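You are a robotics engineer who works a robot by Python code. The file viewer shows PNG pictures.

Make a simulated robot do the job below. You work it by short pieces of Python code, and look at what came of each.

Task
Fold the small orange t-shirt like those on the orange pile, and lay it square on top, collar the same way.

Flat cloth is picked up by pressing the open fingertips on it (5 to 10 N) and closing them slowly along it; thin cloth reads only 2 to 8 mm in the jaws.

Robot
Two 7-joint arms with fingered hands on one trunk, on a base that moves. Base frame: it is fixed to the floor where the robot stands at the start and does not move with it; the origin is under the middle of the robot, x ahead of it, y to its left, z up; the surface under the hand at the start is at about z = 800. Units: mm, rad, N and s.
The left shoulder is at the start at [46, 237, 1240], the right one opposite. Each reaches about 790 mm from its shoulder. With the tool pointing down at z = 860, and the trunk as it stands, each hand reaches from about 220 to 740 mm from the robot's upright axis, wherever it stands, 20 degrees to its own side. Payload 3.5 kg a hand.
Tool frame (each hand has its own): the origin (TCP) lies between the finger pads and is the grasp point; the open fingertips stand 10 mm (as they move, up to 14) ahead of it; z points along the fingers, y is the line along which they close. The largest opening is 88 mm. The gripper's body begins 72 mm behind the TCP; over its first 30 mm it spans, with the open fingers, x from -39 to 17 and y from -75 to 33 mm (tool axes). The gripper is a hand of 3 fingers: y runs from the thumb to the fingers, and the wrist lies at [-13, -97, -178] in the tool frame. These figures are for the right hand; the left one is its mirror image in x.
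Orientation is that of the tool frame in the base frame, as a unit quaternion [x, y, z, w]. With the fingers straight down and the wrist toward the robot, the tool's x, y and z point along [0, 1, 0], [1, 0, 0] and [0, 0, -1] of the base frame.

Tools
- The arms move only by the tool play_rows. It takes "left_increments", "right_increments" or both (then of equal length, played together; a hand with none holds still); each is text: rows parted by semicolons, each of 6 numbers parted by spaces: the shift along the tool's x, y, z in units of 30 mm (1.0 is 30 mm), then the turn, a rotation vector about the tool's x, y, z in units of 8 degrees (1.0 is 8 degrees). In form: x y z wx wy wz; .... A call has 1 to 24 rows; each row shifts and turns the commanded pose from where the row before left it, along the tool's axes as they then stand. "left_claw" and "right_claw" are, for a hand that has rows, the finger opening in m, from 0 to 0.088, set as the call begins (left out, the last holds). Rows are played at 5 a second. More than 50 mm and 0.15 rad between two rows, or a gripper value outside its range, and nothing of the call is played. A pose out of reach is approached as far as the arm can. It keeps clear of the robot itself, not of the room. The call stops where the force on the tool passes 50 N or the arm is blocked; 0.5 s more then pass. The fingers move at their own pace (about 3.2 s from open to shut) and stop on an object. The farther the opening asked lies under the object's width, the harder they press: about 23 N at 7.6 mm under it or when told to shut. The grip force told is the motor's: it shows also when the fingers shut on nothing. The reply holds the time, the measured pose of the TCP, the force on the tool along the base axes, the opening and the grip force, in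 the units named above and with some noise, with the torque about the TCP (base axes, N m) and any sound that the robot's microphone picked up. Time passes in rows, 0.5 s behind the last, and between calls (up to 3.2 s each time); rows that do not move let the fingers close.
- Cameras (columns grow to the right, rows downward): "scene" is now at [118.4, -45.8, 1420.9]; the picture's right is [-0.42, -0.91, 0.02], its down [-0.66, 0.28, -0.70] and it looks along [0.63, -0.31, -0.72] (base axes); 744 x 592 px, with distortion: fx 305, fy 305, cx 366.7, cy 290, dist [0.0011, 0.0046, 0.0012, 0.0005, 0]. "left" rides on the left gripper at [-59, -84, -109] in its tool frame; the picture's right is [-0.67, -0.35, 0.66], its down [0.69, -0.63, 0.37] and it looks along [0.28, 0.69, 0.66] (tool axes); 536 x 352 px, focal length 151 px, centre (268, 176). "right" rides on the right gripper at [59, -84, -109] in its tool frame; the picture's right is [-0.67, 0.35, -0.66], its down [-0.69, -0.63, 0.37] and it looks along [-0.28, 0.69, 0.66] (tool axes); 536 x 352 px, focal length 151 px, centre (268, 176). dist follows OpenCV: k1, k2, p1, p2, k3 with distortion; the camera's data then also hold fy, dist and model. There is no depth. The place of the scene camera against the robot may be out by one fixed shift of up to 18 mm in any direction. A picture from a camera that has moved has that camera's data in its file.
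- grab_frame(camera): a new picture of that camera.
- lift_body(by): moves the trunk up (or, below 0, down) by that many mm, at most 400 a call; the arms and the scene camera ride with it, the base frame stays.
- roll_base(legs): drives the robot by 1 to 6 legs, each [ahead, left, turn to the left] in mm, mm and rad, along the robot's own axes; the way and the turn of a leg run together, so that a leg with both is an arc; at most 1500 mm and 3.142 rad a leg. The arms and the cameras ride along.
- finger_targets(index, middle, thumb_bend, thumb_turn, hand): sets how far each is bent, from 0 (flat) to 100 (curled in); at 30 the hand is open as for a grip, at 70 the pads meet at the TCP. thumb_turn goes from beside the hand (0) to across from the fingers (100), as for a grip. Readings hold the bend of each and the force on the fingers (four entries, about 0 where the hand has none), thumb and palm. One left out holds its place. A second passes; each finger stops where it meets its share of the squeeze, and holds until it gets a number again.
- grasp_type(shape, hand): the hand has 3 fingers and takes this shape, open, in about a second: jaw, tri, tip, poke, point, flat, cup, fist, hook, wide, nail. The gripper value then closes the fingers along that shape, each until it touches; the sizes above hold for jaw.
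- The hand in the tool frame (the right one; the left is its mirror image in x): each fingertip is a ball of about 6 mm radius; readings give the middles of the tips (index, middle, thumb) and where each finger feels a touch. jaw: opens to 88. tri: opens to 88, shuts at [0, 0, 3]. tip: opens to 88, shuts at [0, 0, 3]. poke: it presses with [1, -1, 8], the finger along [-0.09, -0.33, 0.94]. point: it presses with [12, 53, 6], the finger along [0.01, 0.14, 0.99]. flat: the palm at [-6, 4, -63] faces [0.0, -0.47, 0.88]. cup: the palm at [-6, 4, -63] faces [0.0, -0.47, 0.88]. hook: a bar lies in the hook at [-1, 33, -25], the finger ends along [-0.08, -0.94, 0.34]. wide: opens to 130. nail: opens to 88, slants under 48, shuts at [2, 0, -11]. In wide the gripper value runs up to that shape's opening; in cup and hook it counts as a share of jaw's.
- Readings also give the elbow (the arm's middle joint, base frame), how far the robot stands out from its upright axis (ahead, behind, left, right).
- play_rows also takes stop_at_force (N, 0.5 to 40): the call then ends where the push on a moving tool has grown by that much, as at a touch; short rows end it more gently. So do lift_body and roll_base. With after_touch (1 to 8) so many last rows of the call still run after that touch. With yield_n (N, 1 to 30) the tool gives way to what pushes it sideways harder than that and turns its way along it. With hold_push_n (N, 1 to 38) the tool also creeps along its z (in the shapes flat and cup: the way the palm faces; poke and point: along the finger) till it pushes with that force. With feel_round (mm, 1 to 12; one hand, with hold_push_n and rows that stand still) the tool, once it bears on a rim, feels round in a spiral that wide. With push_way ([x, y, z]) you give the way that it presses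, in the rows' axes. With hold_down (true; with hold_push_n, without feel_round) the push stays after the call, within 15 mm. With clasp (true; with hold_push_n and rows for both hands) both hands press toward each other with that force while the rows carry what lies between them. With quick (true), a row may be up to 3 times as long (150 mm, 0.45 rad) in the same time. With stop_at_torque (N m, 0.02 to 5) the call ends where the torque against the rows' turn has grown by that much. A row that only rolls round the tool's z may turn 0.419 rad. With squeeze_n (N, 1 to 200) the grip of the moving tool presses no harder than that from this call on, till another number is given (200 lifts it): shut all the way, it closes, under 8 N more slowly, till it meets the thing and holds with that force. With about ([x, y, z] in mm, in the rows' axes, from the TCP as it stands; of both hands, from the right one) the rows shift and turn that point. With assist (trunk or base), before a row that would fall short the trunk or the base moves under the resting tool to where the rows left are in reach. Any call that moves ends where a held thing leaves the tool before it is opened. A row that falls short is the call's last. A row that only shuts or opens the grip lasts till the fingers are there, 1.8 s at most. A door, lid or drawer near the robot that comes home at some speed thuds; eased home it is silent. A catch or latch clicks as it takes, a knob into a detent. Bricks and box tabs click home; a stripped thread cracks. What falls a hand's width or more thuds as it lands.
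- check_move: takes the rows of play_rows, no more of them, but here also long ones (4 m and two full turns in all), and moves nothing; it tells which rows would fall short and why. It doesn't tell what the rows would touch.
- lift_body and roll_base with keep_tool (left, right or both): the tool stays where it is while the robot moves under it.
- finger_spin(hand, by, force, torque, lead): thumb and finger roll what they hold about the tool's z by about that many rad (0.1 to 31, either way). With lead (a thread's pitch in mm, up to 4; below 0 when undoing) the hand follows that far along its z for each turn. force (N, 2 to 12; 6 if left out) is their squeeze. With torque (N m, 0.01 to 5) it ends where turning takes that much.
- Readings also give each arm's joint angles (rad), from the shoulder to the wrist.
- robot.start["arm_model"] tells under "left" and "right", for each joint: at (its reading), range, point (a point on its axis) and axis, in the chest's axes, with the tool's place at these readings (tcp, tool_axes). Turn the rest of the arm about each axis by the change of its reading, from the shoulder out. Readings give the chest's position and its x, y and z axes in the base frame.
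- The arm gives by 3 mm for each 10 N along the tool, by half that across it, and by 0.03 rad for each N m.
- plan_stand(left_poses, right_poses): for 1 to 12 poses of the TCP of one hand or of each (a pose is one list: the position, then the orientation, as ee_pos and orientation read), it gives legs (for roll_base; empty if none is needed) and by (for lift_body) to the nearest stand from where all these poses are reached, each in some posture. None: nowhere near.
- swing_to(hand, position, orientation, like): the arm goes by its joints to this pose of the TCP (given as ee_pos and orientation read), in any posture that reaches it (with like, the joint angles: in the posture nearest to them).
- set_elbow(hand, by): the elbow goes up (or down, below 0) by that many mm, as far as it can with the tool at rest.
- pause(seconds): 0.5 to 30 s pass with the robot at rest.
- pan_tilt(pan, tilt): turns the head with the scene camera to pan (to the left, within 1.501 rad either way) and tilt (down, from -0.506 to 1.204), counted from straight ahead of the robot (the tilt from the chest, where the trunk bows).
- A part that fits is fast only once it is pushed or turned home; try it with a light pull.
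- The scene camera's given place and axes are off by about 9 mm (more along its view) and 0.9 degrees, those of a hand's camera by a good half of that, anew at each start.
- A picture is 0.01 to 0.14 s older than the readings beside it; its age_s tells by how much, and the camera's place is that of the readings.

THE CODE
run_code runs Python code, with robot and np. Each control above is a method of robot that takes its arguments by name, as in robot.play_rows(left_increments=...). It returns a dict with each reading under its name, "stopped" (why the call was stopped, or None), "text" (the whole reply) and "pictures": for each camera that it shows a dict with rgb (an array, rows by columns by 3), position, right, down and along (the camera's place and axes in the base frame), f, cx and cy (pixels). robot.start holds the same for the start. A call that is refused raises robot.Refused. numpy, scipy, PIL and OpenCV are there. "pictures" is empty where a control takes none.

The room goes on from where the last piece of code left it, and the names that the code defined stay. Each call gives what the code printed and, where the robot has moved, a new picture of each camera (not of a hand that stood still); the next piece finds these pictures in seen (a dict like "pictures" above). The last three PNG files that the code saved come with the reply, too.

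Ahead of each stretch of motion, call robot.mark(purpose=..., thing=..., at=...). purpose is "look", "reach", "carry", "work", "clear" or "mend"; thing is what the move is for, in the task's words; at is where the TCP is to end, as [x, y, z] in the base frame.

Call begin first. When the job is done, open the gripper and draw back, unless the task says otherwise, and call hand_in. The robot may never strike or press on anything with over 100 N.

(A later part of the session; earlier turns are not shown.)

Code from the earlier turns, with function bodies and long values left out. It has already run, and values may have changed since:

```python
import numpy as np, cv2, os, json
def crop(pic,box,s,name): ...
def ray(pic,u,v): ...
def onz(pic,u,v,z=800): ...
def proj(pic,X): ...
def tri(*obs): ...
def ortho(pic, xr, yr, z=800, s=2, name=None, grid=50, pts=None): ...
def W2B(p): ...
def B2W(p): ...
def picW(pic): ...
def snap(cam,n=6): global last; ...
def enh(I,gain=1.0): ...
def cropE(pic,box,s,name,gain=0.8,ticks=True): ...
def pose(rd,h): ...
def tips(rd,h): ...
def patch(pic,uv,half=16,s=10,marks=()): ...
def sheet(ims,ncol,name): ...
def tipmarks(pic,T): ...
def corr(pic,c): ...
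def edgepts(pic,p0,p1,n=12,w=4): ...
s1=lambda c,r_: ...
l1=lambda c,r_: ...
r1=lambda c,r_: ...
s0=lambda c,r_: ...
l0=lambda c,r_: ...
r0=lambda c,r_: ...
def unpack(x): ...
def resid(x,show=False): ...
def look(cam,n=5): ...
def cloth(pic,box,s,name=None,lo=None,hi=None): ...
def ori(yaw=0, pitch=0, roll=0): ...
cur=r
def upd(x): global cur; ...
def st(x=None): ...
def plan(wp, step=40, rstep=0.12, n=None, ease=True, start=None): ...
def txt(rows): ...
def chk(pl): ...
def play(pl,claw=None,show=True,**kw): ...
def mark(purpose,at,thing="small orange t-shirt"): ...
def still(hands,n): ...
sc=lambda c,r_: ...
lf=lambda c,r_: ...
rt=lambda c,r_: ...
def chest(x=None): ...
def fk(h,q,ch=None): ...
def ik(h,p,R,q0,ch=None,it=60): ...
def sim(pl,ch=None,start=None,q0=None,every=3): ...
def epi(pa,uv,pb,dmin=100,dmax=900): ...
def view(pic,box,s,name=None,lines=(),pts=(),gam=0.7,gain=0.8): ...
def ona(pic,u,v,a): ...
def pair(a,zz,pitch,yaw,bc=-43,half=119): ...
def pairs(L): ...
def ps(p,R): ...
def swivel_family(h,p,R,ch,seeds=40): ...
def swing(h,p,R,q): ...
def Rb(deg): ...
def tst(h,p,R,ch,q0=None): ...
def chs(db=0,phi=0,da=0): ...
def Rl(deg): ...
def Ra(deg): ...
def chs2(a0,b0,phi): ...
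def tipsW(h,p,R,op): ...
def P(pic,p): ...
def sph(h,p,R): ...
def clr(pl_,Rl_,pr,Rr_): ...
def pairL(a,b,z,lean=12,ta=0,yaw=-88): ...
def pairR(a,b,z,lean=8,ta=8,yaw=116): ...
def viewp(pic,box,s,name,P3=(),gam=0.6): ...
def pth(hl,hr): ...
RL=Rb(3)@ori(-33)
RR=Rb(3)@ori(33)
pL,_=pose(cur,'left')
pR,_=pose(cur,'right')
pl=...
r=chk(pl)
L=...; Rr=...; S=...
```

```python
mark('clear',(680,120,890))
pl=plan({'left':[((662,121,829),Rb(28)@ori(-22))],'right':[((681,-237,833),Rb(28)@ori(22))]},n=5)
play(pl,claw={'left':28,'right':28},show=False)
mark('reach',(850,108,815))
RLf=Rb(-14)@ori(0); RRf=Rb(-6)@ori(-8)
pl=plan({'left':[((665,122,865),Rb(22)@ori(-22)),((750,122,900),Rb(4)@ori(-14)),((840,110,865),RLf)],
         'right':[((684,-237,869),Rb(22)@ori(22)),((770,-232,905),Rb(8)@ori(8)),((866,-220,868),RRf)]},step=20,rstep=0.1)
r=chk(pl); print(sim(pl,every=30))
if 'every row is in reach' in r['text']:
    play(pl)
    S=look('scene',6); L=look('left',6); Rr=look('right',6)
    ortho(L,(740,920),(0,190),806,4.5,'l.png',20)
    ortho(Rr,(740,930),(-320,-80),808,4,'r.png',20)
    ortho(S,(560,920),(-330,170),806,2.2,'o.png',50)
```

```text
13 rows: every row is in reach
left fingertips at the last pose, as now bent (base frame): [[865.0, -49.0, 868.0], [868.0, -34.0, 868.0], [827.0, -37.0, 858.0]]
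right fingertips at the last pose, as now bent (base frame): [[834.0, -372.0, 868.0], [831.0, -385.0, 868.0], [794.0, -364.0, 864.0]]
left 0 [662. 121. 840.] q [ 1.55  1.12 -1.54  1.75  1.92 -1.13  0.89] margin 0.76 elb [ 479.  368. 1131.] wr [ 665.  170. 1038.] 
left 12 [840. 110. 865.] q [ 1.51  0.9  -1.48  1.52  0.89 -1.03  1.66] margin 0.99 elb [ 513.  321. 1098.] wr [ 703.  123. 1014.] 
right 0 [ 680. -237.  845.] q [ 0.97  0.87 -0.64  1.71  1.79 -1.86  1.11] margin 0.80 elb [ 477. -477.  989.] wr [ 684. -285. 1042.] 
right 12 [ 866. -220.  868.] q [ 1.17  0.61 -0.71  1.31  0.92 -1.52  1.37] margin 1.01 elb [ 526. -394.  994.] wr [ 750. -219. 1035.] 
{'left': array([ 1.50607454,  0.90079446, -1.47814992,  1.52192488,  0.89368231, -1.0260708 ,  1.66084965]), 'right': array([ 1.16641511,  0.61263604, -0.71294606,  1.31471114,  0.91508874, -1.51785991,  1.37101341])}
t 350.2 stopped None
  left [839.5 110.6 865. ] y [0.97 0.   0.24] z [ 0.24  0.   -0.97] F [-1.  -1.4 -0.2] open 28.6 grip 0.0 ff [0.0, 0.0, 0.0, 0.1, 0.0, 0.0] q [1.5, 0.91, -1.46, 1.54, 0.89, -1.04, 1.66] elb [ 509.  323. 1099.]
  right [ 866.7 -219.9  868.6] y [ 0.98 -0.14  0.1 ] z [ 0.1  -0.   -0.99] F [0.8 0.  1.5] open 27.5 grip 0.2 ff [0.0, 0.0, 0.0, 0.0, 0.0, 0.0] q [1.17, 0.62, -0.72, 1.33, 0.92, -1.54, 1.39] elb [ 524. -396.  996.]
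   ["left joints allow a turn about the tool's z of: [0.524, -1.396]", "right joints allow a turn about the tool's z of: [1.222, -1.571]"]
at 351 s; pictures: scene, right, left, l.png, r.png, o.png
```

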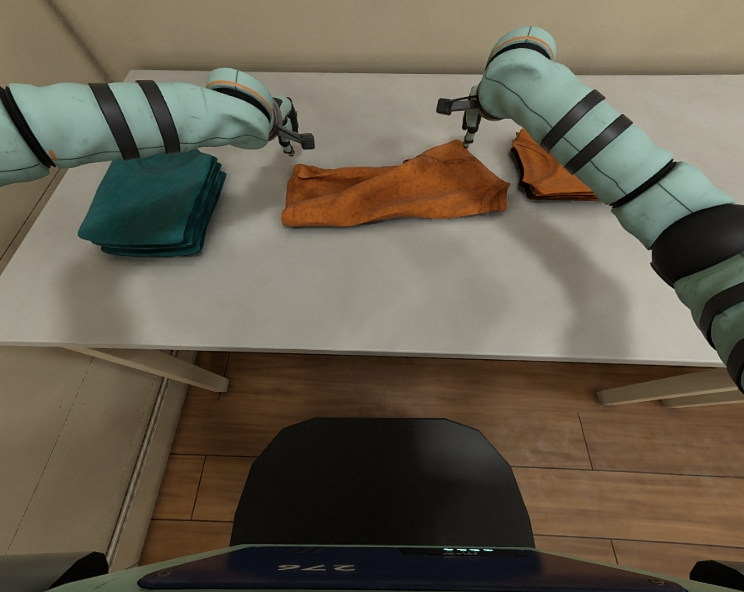

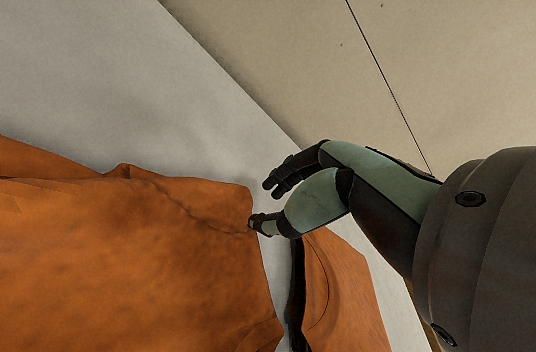

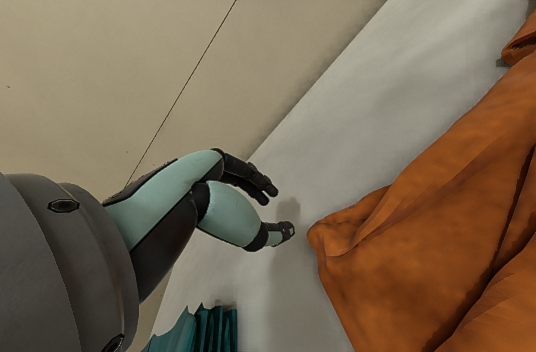

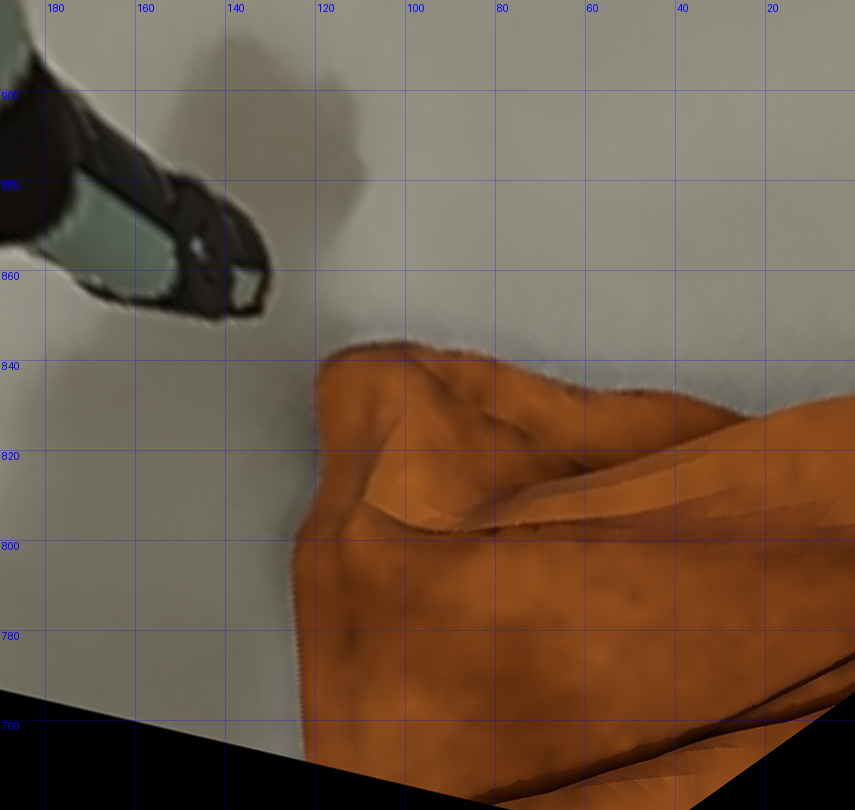

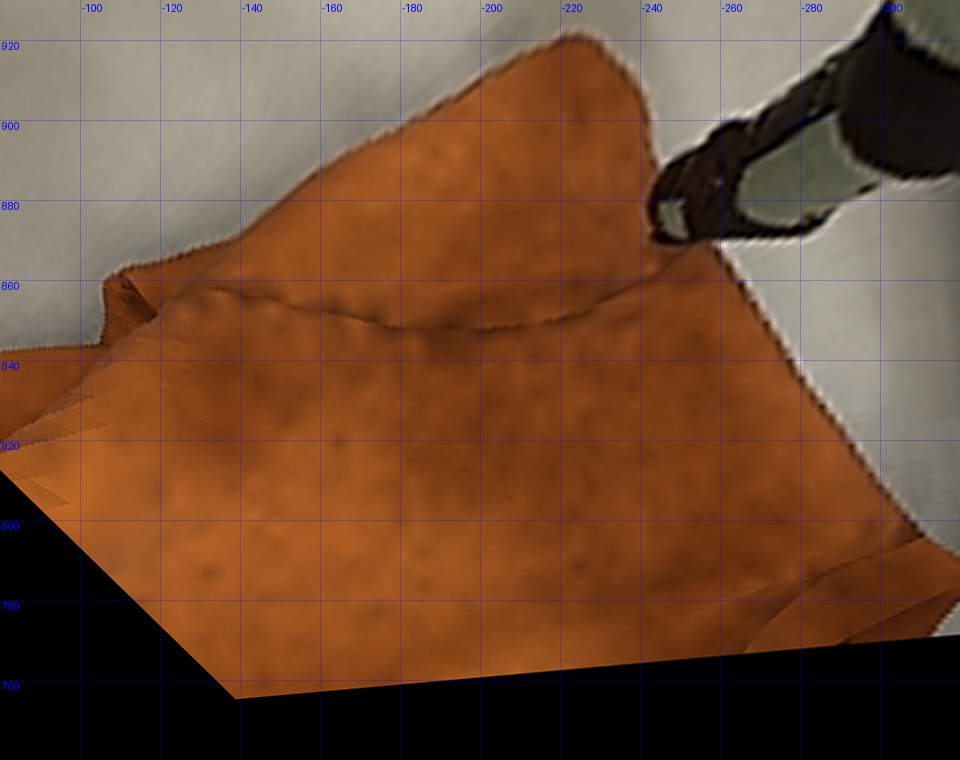

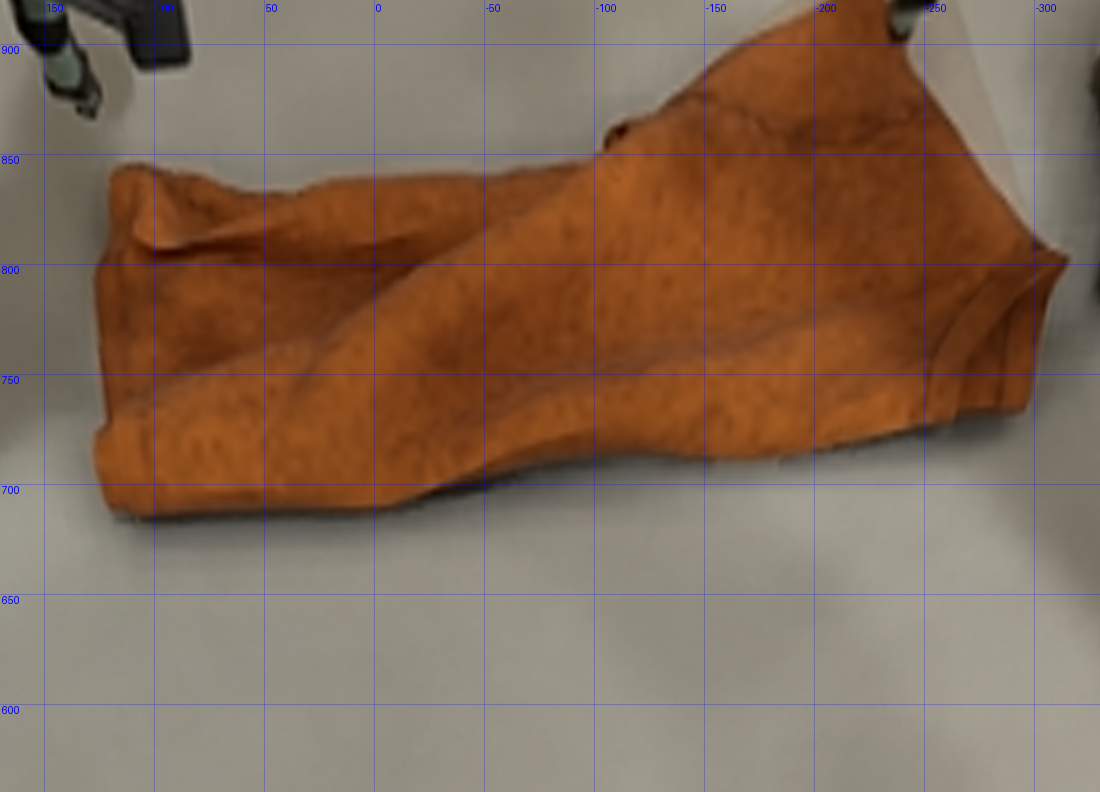

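```python
view(S,(270,120,530,240),4.4,'s.png',gam=0.55)
view(Rr,(90,140,340,352),4.5,'r.png',gam=0.55)
view(L,(290,0,536,352),3,'l.png',gam=0.55)
print('corner',tri((S,458,140),(Rr,247,187)))
print('seam top',tri((S,467,157),(Rr,249,233)), tri((S,471,155),(Rr,256,235)))
print('neck pt',tri((S,510,183),(Rr,280,322)))
print(np.round(tips(cur,'right'),0))
```

```text
corner (array([ 920.6, -224.2,  809.1]), [0.2, 0.2])
seam top (array([ 850.1, -232.9,  828.5]), [3.2, 3.2]) (array([ 848.9, -238.5,  834.4]), [2.9, 2.9])
neck pt (array([ 792.1, -309.5,  816.2]), [0.5, 0.5])
[[ 887. -217.  868.]
 [ 886. -231.  867.]
 [ 846. -216.  863.]]
at 351 s; pictures: s.png, r.png, l.png
```

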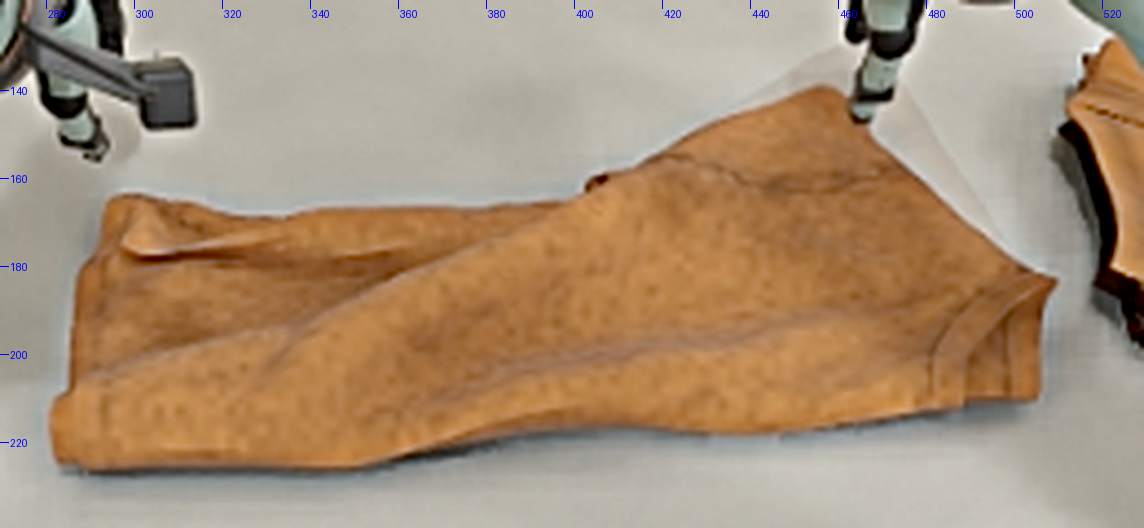

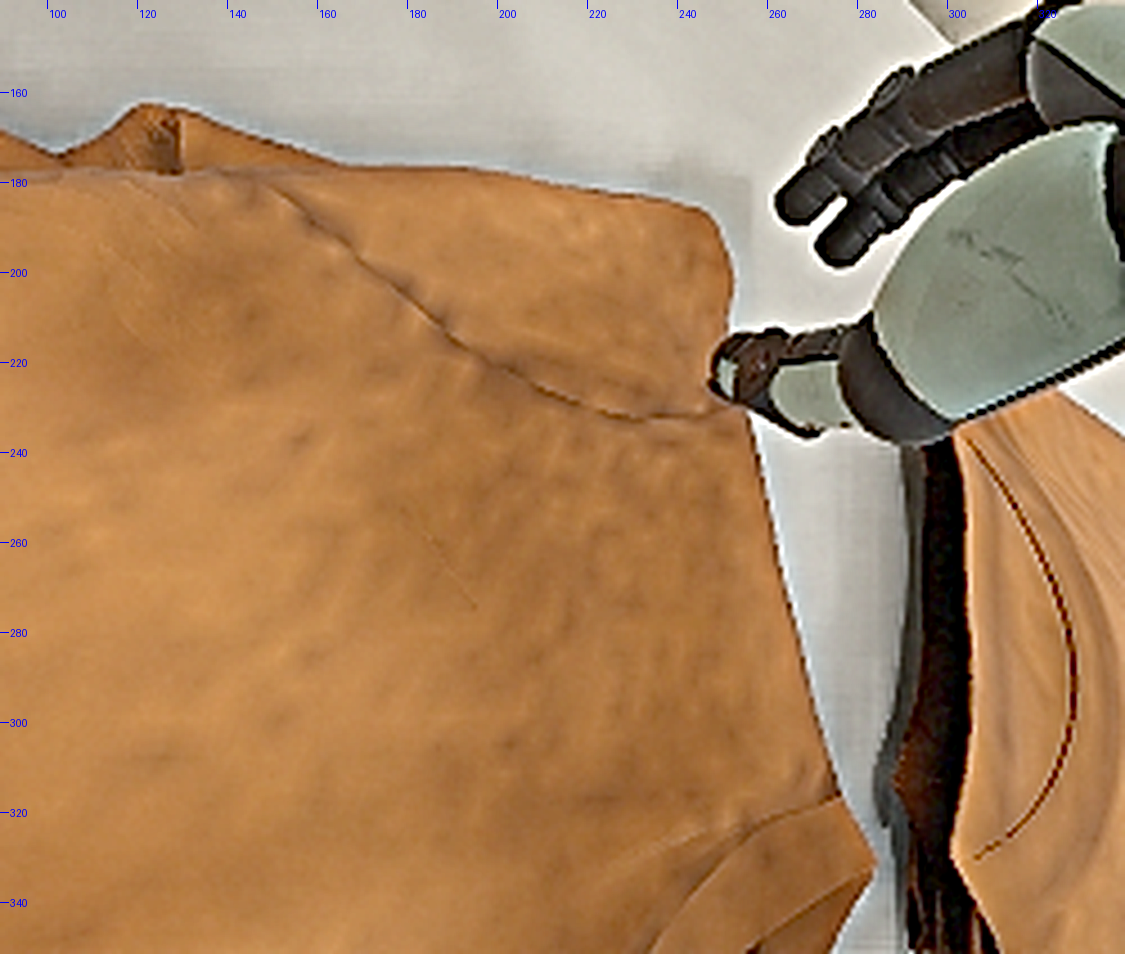

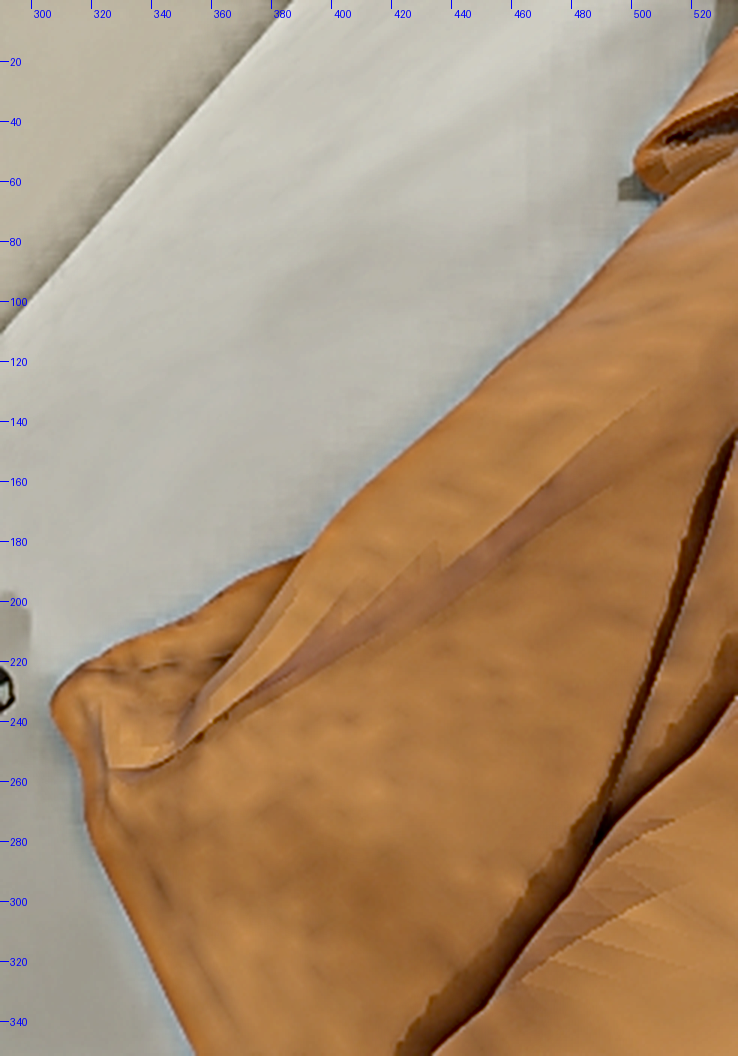

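```python
mark('mend',(914,-223,815))
upd(robot.roll_base(legs=[[46,0,0]],keep_tool='left'))
RR=ori(-12)
pl=plan({'right':[((915,-223,845),RR)]},step=10)
r=chk(pl); print(sim(pl,every=30))
if 'every row is in reach' in r['text']:
    play(pl)
    S=look('scene',4); Rr=look('right',6)
    ortho(Rr,(820,980),(-300,-140),806,5,'r.png',20)
    print(np.round(tips(cur,'right'),0))
```

```text
4 rows: every row is in reach
right fingertips at the last pose, as now bent (base frame): [[882.0, -384.0, 841.0], [876.0, -398.0, 841.0], [842.0, -373.0, 841.0]]
right 0 [ 911. -220.  865.] q [ 1.18  0.6  -0.72  1.29  0.93 -1.53  1.38] margin 1.01 elb [ 572. -390.  996.] wr [ 798. -217. 1034.] 
right 3 [ 915. -223.  845.] q [ 1.21  0.55 -0.72  1.15  0.97 -1.54  1.36] margin 0.95 elb [ 578. -373.  999.] wr [ 818. -215. 1023.] 
{'right': array([ 1.20761316,  0.55232667, -0.72098944,  1.14585353,  0.96877399, -1.54224194,  1.36483612])}
t 354.2 stopped None
  left [838.9 110.4 865.7] y [0.97 0.   0.24] z [ 0.24  0.   -0.97] F [ 0.  -2.3  0.1] open 28.6 grip 0.1 ff [0.0, 0.1, 0.0, 0.1, 0.0, 0.1] q [1.46, 1.0, -1.44, 1.77, 0.86, -1.18, 1.8] elb [ 538.  348. 1099.]
  right [ 915.7 -222.3  844. ] y [ 0.98 -0.21 -0.  ] z [-0. -0. -1.] F [ 0.7 -0.7  0.8] open 27.9 grip 0.1 ff [0.0, 0.1, 0.0, 0.0, 0.0, 0.1] q [1.21, 0.55, -0.72, 1.16, 0.97, -1.56, 1.38] elb [ 576. -374.  998.]
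   ["right joints allow a turn about the tool's z of: [0.873, -1.396]"]
[[ 936. -221.  841.]
 [ 933. -236.  840.]
 [ 894. -217.  841.]]
at 354 s; pictures: scene, right, r.png
```

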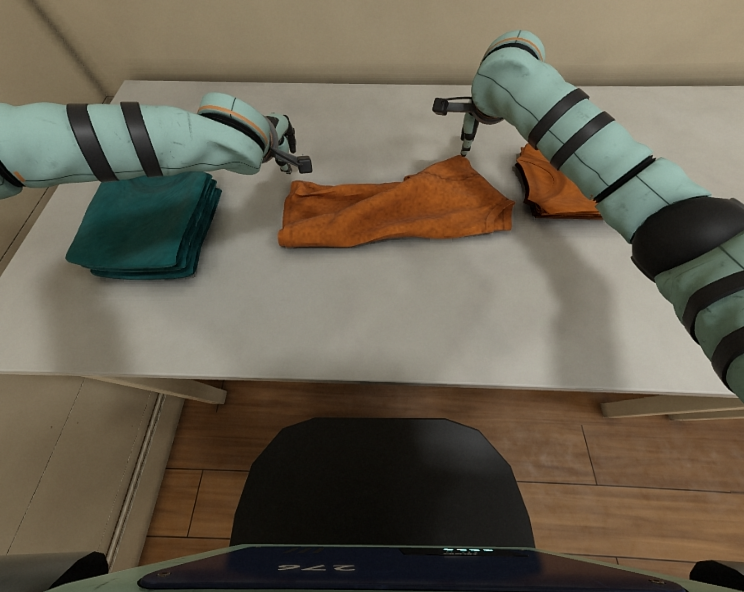

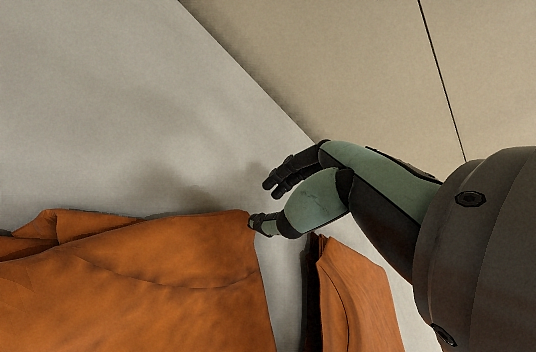

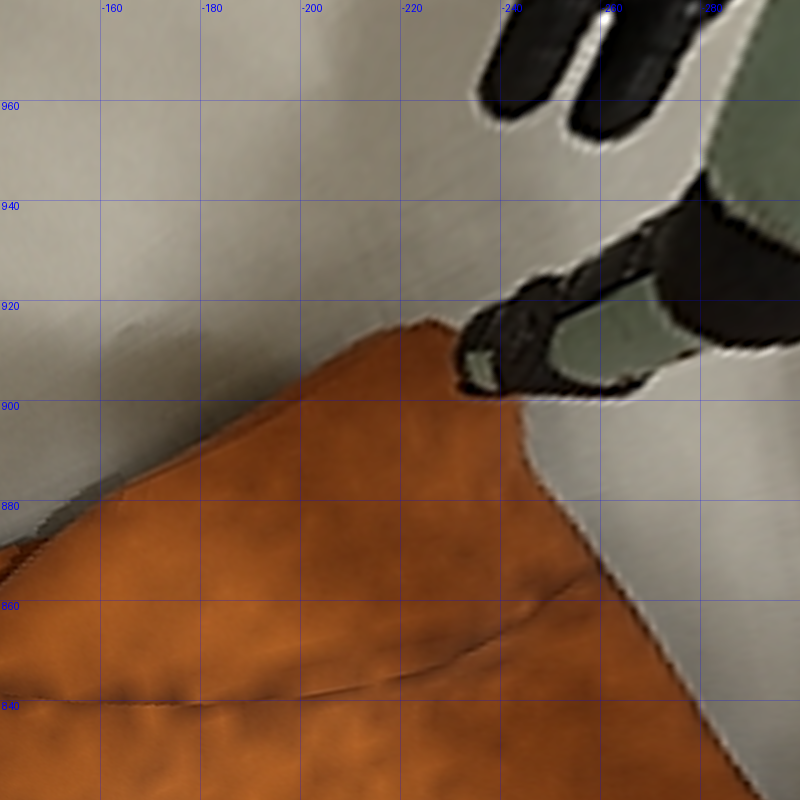

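```python
pl=plan({'right':[((914,-221,830),RR),((913,-221,819),RR)]},step=8)
play(pl,show=False)
play(still(['right'],7),hold_push_n=6,show=False)
play(still(['right'],9),claw={'right':0},hold_push_n=6)
pl=plan({'right':[((908,-221,838),ori(-10)),((880,-224,885),ori(-4))]},step=12)
play(pl)
S=look('scene',4); Rr=look('right',4)
view(S,(260,100,540,270),4,'s.png',gam=0.55)
view(Rr,(60,140,340,352),3.6,'r.png',gam=0.55)
```

```text
t 360.7 stopped None
  left [839.1 110.4 865.6] y [0.97 0.   0.24] z [ 0.24  0.   -0.97] F [-0.  -2.7  0.2] open 28.6 grip 0.0 ff [0.0, 0.0, 0.0, 0.0, 0.0, 0.0] q [1.46, 1.0, -1.44, 1.77, 0.86, -1.18, 1.8] elb [ 538.  348. 1099.]
  right [ 912.8 -222.   810.7] y [ 0.98 -0.21 -0.  ] z [-0. -0. -1.] F [3.1 0.2 1. ] open 0.0 grip 23.0 ff [0.0, 0.1, 0.1, 0.0, 0.0, 0.0] q [1.17, 0.53, -0.74, 1.13, 0.91, -1.48, 1.36] elb [ 571. -372.  984.]
   ["right joints allow a turn about the tool's z of: [0.873, -1.222]"]
t 362.9 stopped None
  left [839.  110.3 865.5] y [0.97 0.   0.24] z [ 0.24  0.   -0.97] F [ 0.1 -2.8  0.3] open 28.6 grip 0.1 ff [0.0, 0.0, 0.0, 0.0, 0.0, 0.0] q [1.46, 1.0, -1.44, 1.76, 0.86, -1.18, 1.8] elb [ 538.  348. 1099.]
  right [ 879.5 -223.9  884.3] y [ 1.   -0.08  0.  ] z [ 0.  0. -1.] F [ 1.4  0.5 -0.1] open 0.0 grip 2.9 ff [0.0, 0.0, 0.0, 0.0, 0.0, 0.0] q [1.15, 0.66, -0.65, 1.44, 1.11, -1.7, 1.35] elb [ 565. -411.  998.]
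   ["right joints allow a turn about the tool's z of: [1.396, -1.571]"]
at 364 s; pictures: scene, right, s.png, r.png
```

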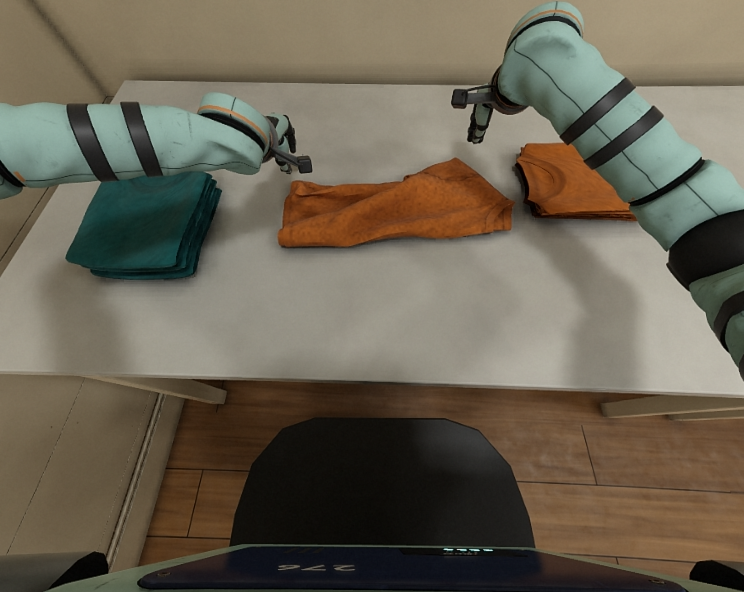

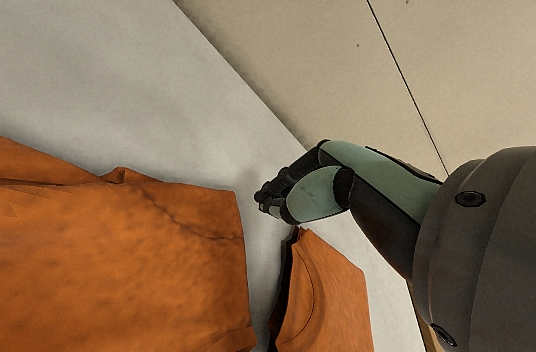

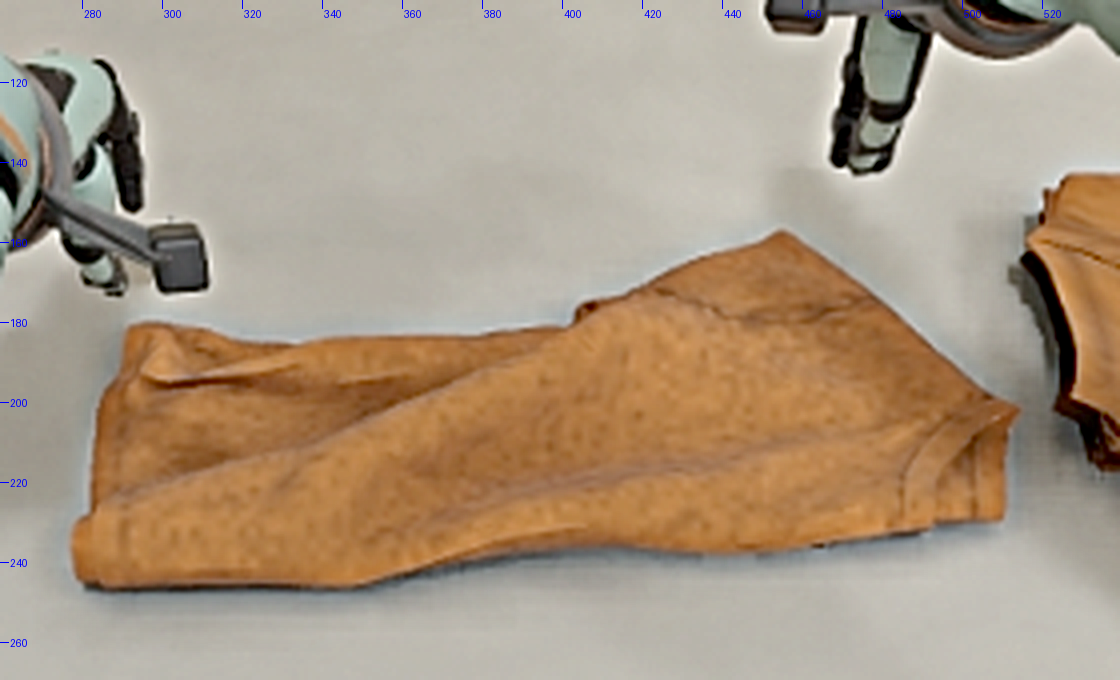

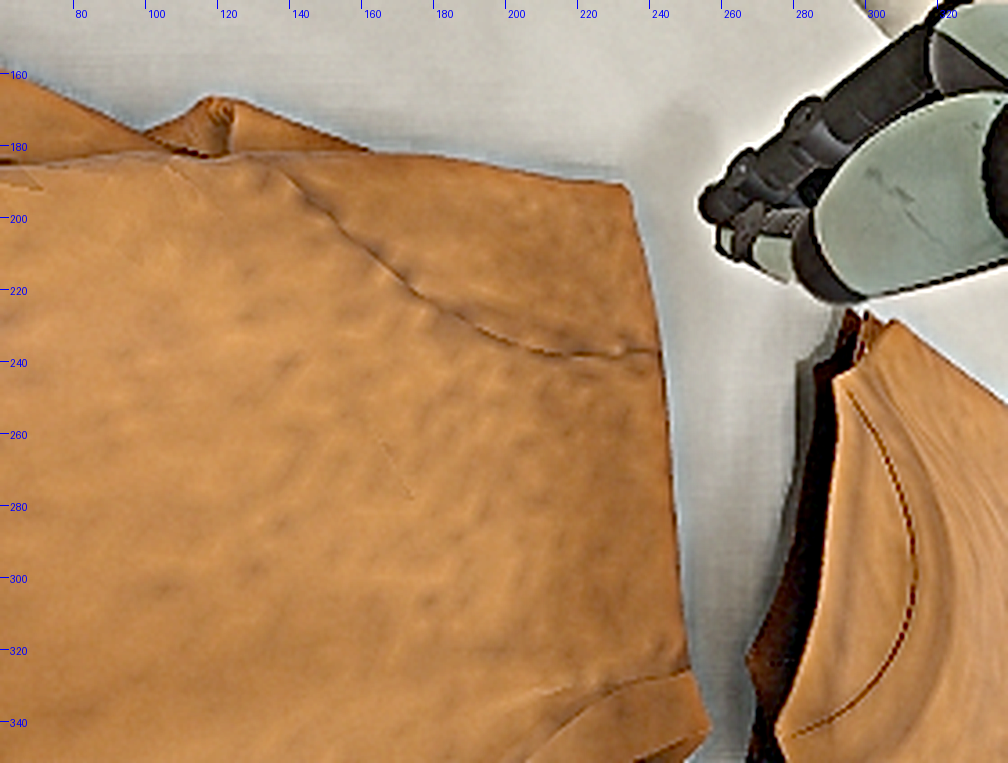

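```python
print('corner',tri((S,455,157),(Rr,233,191)))
print('far sleeve cuff',tri((S,406,175),(Rr,120,167)))
print(cur['right_bend'],np.round(tips(cur,'right'),0))
ortho(Rr,(800,960),(-300,-100),806,5,'r.png',20)
```

```text
corner (array([ 915.2, -212.5,  808. ]), [0.5, 0.5])
far sleeve cuff (array([ 860.1, -108.6,  810.2]), [0.5, 0.5])
[70.0, 71.0, 72.0, 100.0] [[ 882. -219.  881.]
 [ 880. -234.  881.]
 [ 877. -224.  883.]]
at 364 s; pictures: r.png
```

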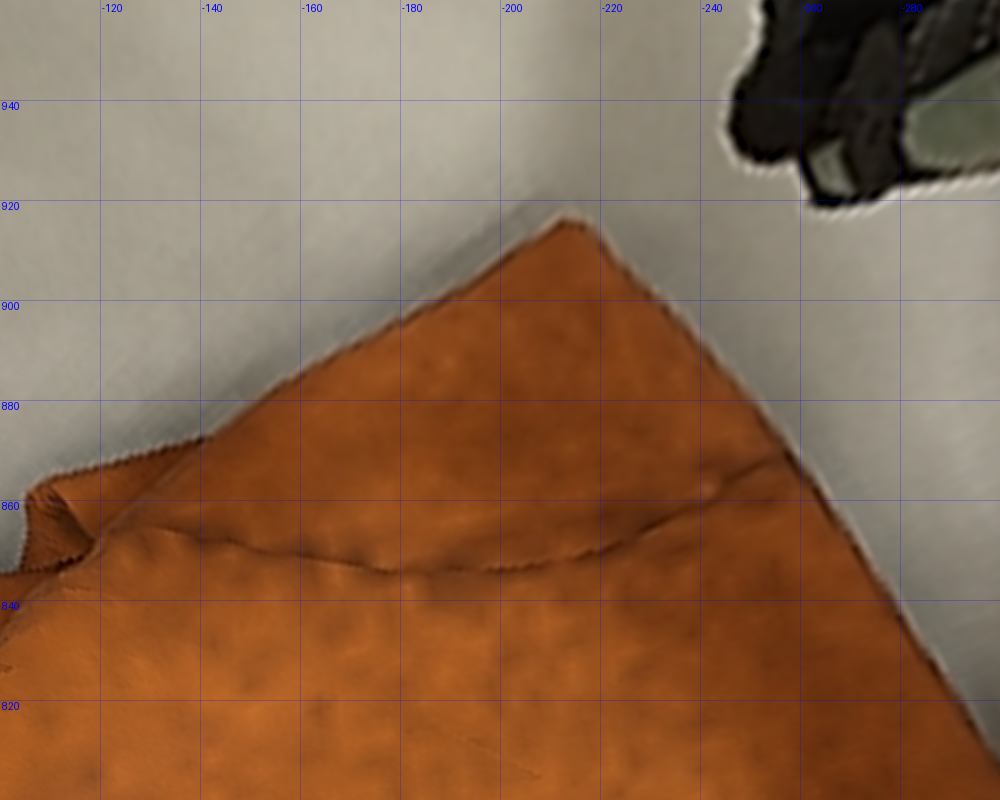

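```python
RR=ori(26)
pl=plan({'right':[((895,-205,855),ori(16)),((900,-197,832),RR),((900,-197,820),RR)]},step=9,rstep=0.08)
r=chk(pl)
play(pl,claw={'right':30},show=False)
play(still(['right'],8),hold_push_n=7)
print(np.round(tips(cur,'right'),0))
Rr=look('right',3); view(Rr,(190,140,340,270),5,'r0.png',gam=0.55)
play(still(['right'],10),claw={'right':0},hold_push_n=7,squeeze_n=12)
print(np.round(tips(cur,'right'),0))
Rr=look('right',3); view(Rr,(190,140,340,270),5,'r.png',gam=0.55)
```

```text
10 rows: every row is in reach
right fingertips at the last pose, as now bent (base frame): [[851.0, -346.0, 817.0], [855.0, -362.0, 817.0], [849.0, -355.0, 819.0]]
t 368.8 stopped None
  left [838.5 110.4 865.8] y [0.97 0.   0.24] z [ 0.24  0.   -0.97] F [ 0.1 -2.7  0.3] open 28.6 grip 0.0 ff [0.0, 0.0, 0.0, 0.0, 0.0, 0.1] q [1.46, 1.0, -1.44, 1.76, 0.86, -1.18, 1.8] elb [ 538.  347. 1099.]
  right [ 900.  -197.   814.1] y [0.9  0.44 0.  ] z [ 0.  0. -1.] F [ 1.2 -0.8  6.5] open 29.2 grip 0.2 ff [0.1, 0.0, 0.0, 0.0, 0.1, 0.0] q [1.12, 0.58, -0.66, 1.14, 1.2, -1.22, 0.49] elb [ 564. -389.  981.]
   ["right joints allow a turn about the tool's z of: [1.571, -0.698]"]
[[ 917. -184.  812.]
 [ 923. -196.  811.]
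 [ 880. -206.  812.]]
t 373.0 stopped None
  left [838.5 110.5 865.9] y [0.97 0.   0.24] z [ 0.24  0.   -0.97] F [ 0.2 -2.3 -0.3] open 28.6 grip 0.1 ff [0.1, 0.2, 0.0, 0.0, 0.0, 0.1] q [1.46, 1.0, -1.44, 1.76, 0.86, -1.18, 1.8] elb [ 538.  347. 1099.]
  right [ 899.9 -196.2  813.1] y [0.9  0.44 0.  ] z [-0.  0. -1.] F [0.8 0.1 7.6] open 0.0 grip 11.8 ff [0.0, 0.0, 0.0, 0.0, 0.0, 0.0] q [1.12, 0.58, -0.66, 1.14, 1.21, -1.21, 0.48] elb [ 564. -389.  980.]
   ["right joints allow a turn about the tool's z of: [1.571, -0.698]"]
[[ 901. -193.  810.]
 [ 906. -204.  810.]
 [ 893. -201.  810.]]
at 373 s; pictures: scene, right, r0.png, r.png
```

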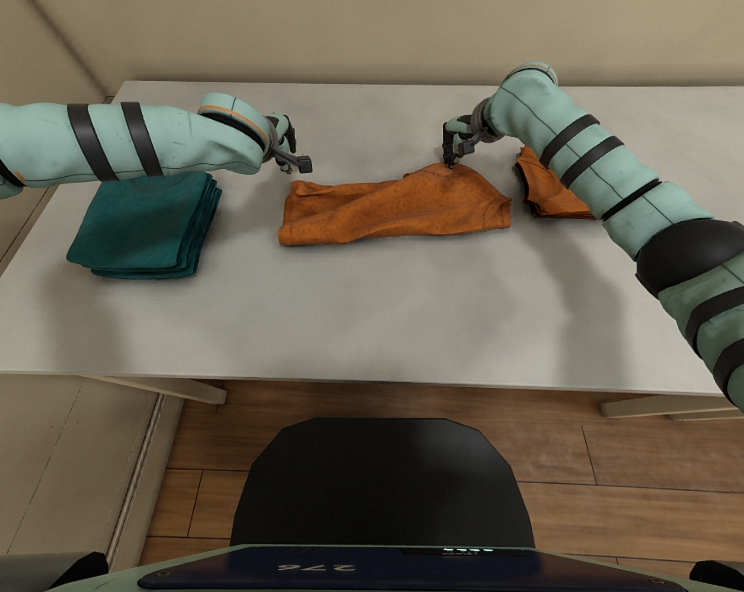

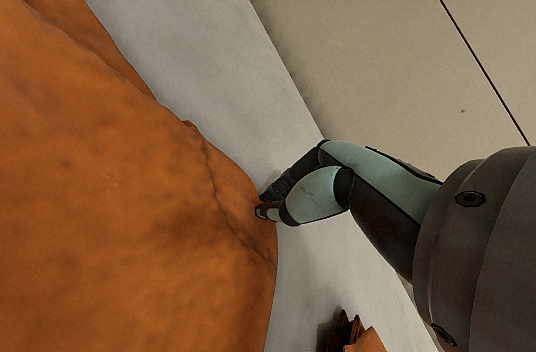

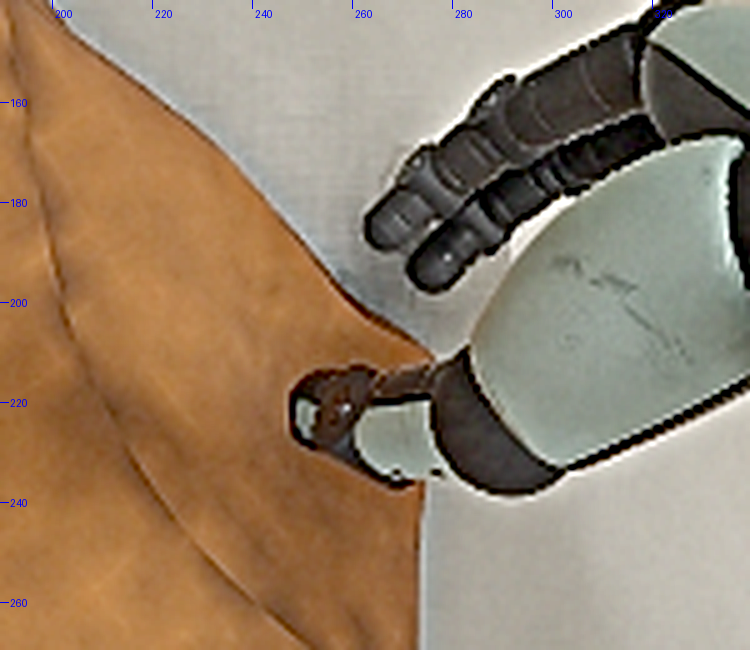

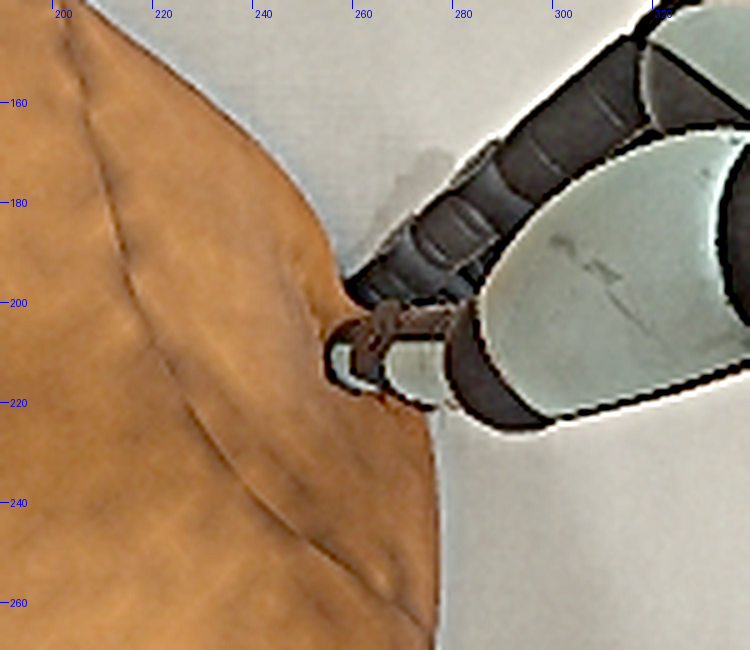

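```python
pl=plan({'right':[((897,-197,835),ori(26)),((870,-203,880),ori(26))]},step=11)
play(pl)
S=look('scene',4); Rr=look('right',4)
view(S,(260,100,540,270),4,'s.png',gam=0.55)
view(Rr,(100,100,340,352),3.6,'r.png',gam=0.55)
```

```text
t 375.4 stopped None
  left [839.  110.2 865.7] y [0.97 0.   0.24] z [ 0.24  0.   -0.97] F [ 1.7 -0.4 -0.4] open 28.6 grip 0.1 ff [0.1, 0.1, 0.0, 0.1, 0.1, 0.1] q [1.46, 1.0, -1.44, 1.76, 0.86, -1.18, 1.8] elb [ 538.  348. 1099.]
  right [ 870.  -203.1  877.9] y [ 0.9   0.44 -0.  ] z [-0.  0. -1.] F [0.7 0.4 0.5] open 0.0 grip 12.0 ff [0.1, 0.1, 0.1, 0.0, 0.0, 0.0] q [1.12, 0.7, -0.63, 1.42, 1.31, -1.44, 0.7] elb [ 558. -424.  998.]
   ["right joints allow a turn about the tool's z of: [1.92, -1.222]"]
at 375 s; pictures: scene, right, s.png, r.png
```

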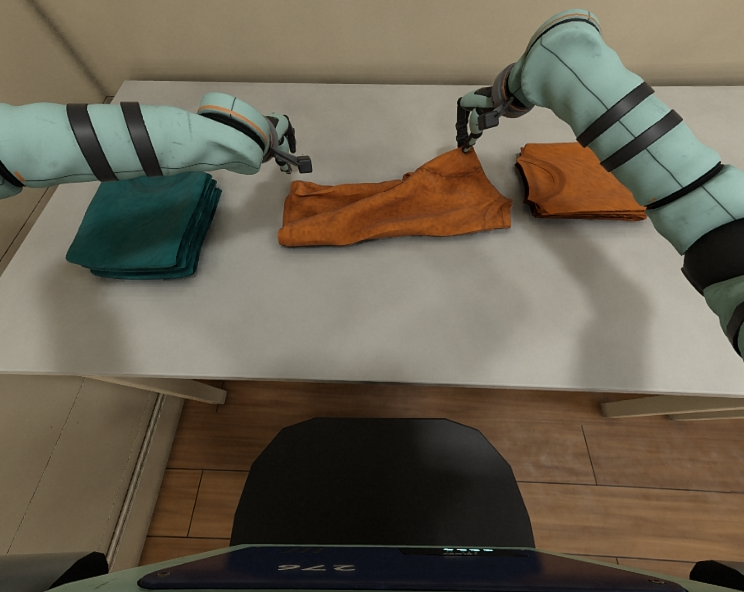

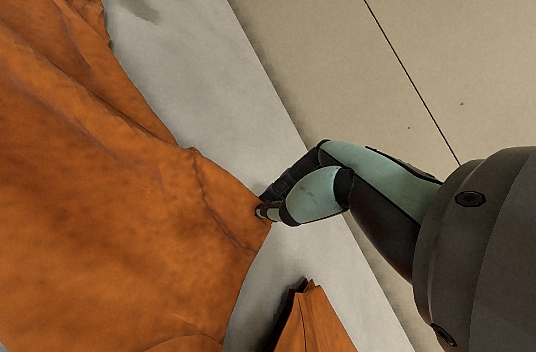

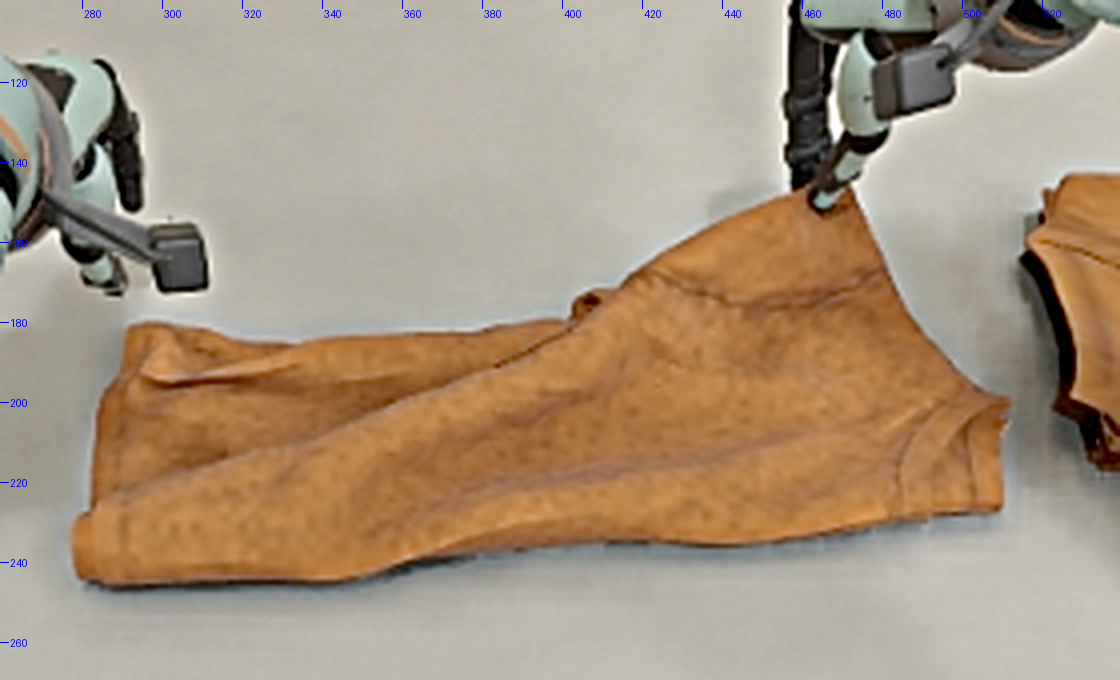

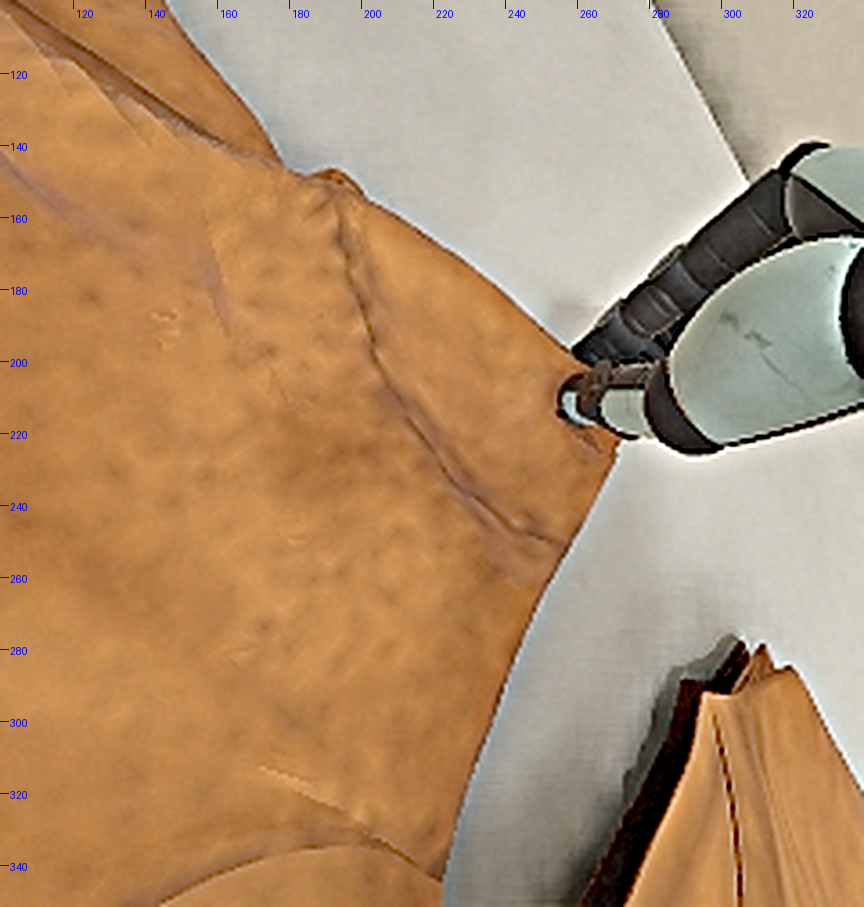

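```python
pl=plan({'right':[((812,-212,932),ori(28)),((735,-222,958),Rb(5)@ori(32)),((660,-230,932),Rb(10)@ori(38)),((600,-235,885),Rb(15)@ori(42)),((572,-238,850),Rb(18)@ori(44))]},step=17)
r=chk(pl); print(sim(pl,every=30))
if 'every row is in reach' in r['text']:
    play(pl)
    S=look('scene',6); Rr=look('right',4); L=look('left',4)
    view(S,(250,140,540,340),3.8,'s.png',gam=0.55)
    ortho(S,(500,920),(-330,170),808,2.2,'o.png',50)
```

```text
23 rows: every row is in reach
right fingertips at the last pose, as now bent (base frame): [[521.0, -333.0, 845.0], [526.0, -342.0, 843.0], [514.0, -341.0, 847.0]]
right 0 [ 865. -204.  885.] q [ 1.12  0.72 -0.63  1.44  1.33 -1.45  0.7 ] margin 1.08 elb [ 559. -426.  999.] wr [ 784. -258. 1063.] 
right 22 [ 572. -238.  850.] q [ 0.57  1.16 -0.49  2.36  1.72 -1.54  0.87] margin 0.16 elb [ 422. -557.  994.] wr [ 569. -314. 1038.] 
{'right': array([ 0.5698985 ,  1.15627318, -0.49321768,  2.3571756 ,  1.7157152 , -1.53856577,  0.87431328])}
t 380.5 stopped None
  left [839.  109.9 865.7] y [0.97 0.   0.24] z [ 0.24  0.   -0.97] F [ 2.4 -1.5 -0.5] open 28.6 grip 0.0 ff [0.0, 0.1, 0.1, 0.0, 0.0, 0.1] q [1.46, 1.0, -1.44, 1.76, 0.85, -1.17, 1.8] elb [ 538.  347. 1099.]
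  right [ 571.9 -238.8  848.9] y [ 0.69  0.69 -0.22] z [-0.31 -0.   -0.95] F [ 0.9 -0.7  1.2] open 0.0 grip 11.3 ff [0.1, 0.0, 0.0, 0.0, 0.1, 0.1] q [0.58, 1.17, -0.51, 2.37, 1.7, -1.52, 0.88] elb [ 420. -560.  998.]
   ["right joints allow a turn about the tool's z of: [1.222, -1.745]"]
at 380 s; pictures: scene, right, s.png, o.png
```

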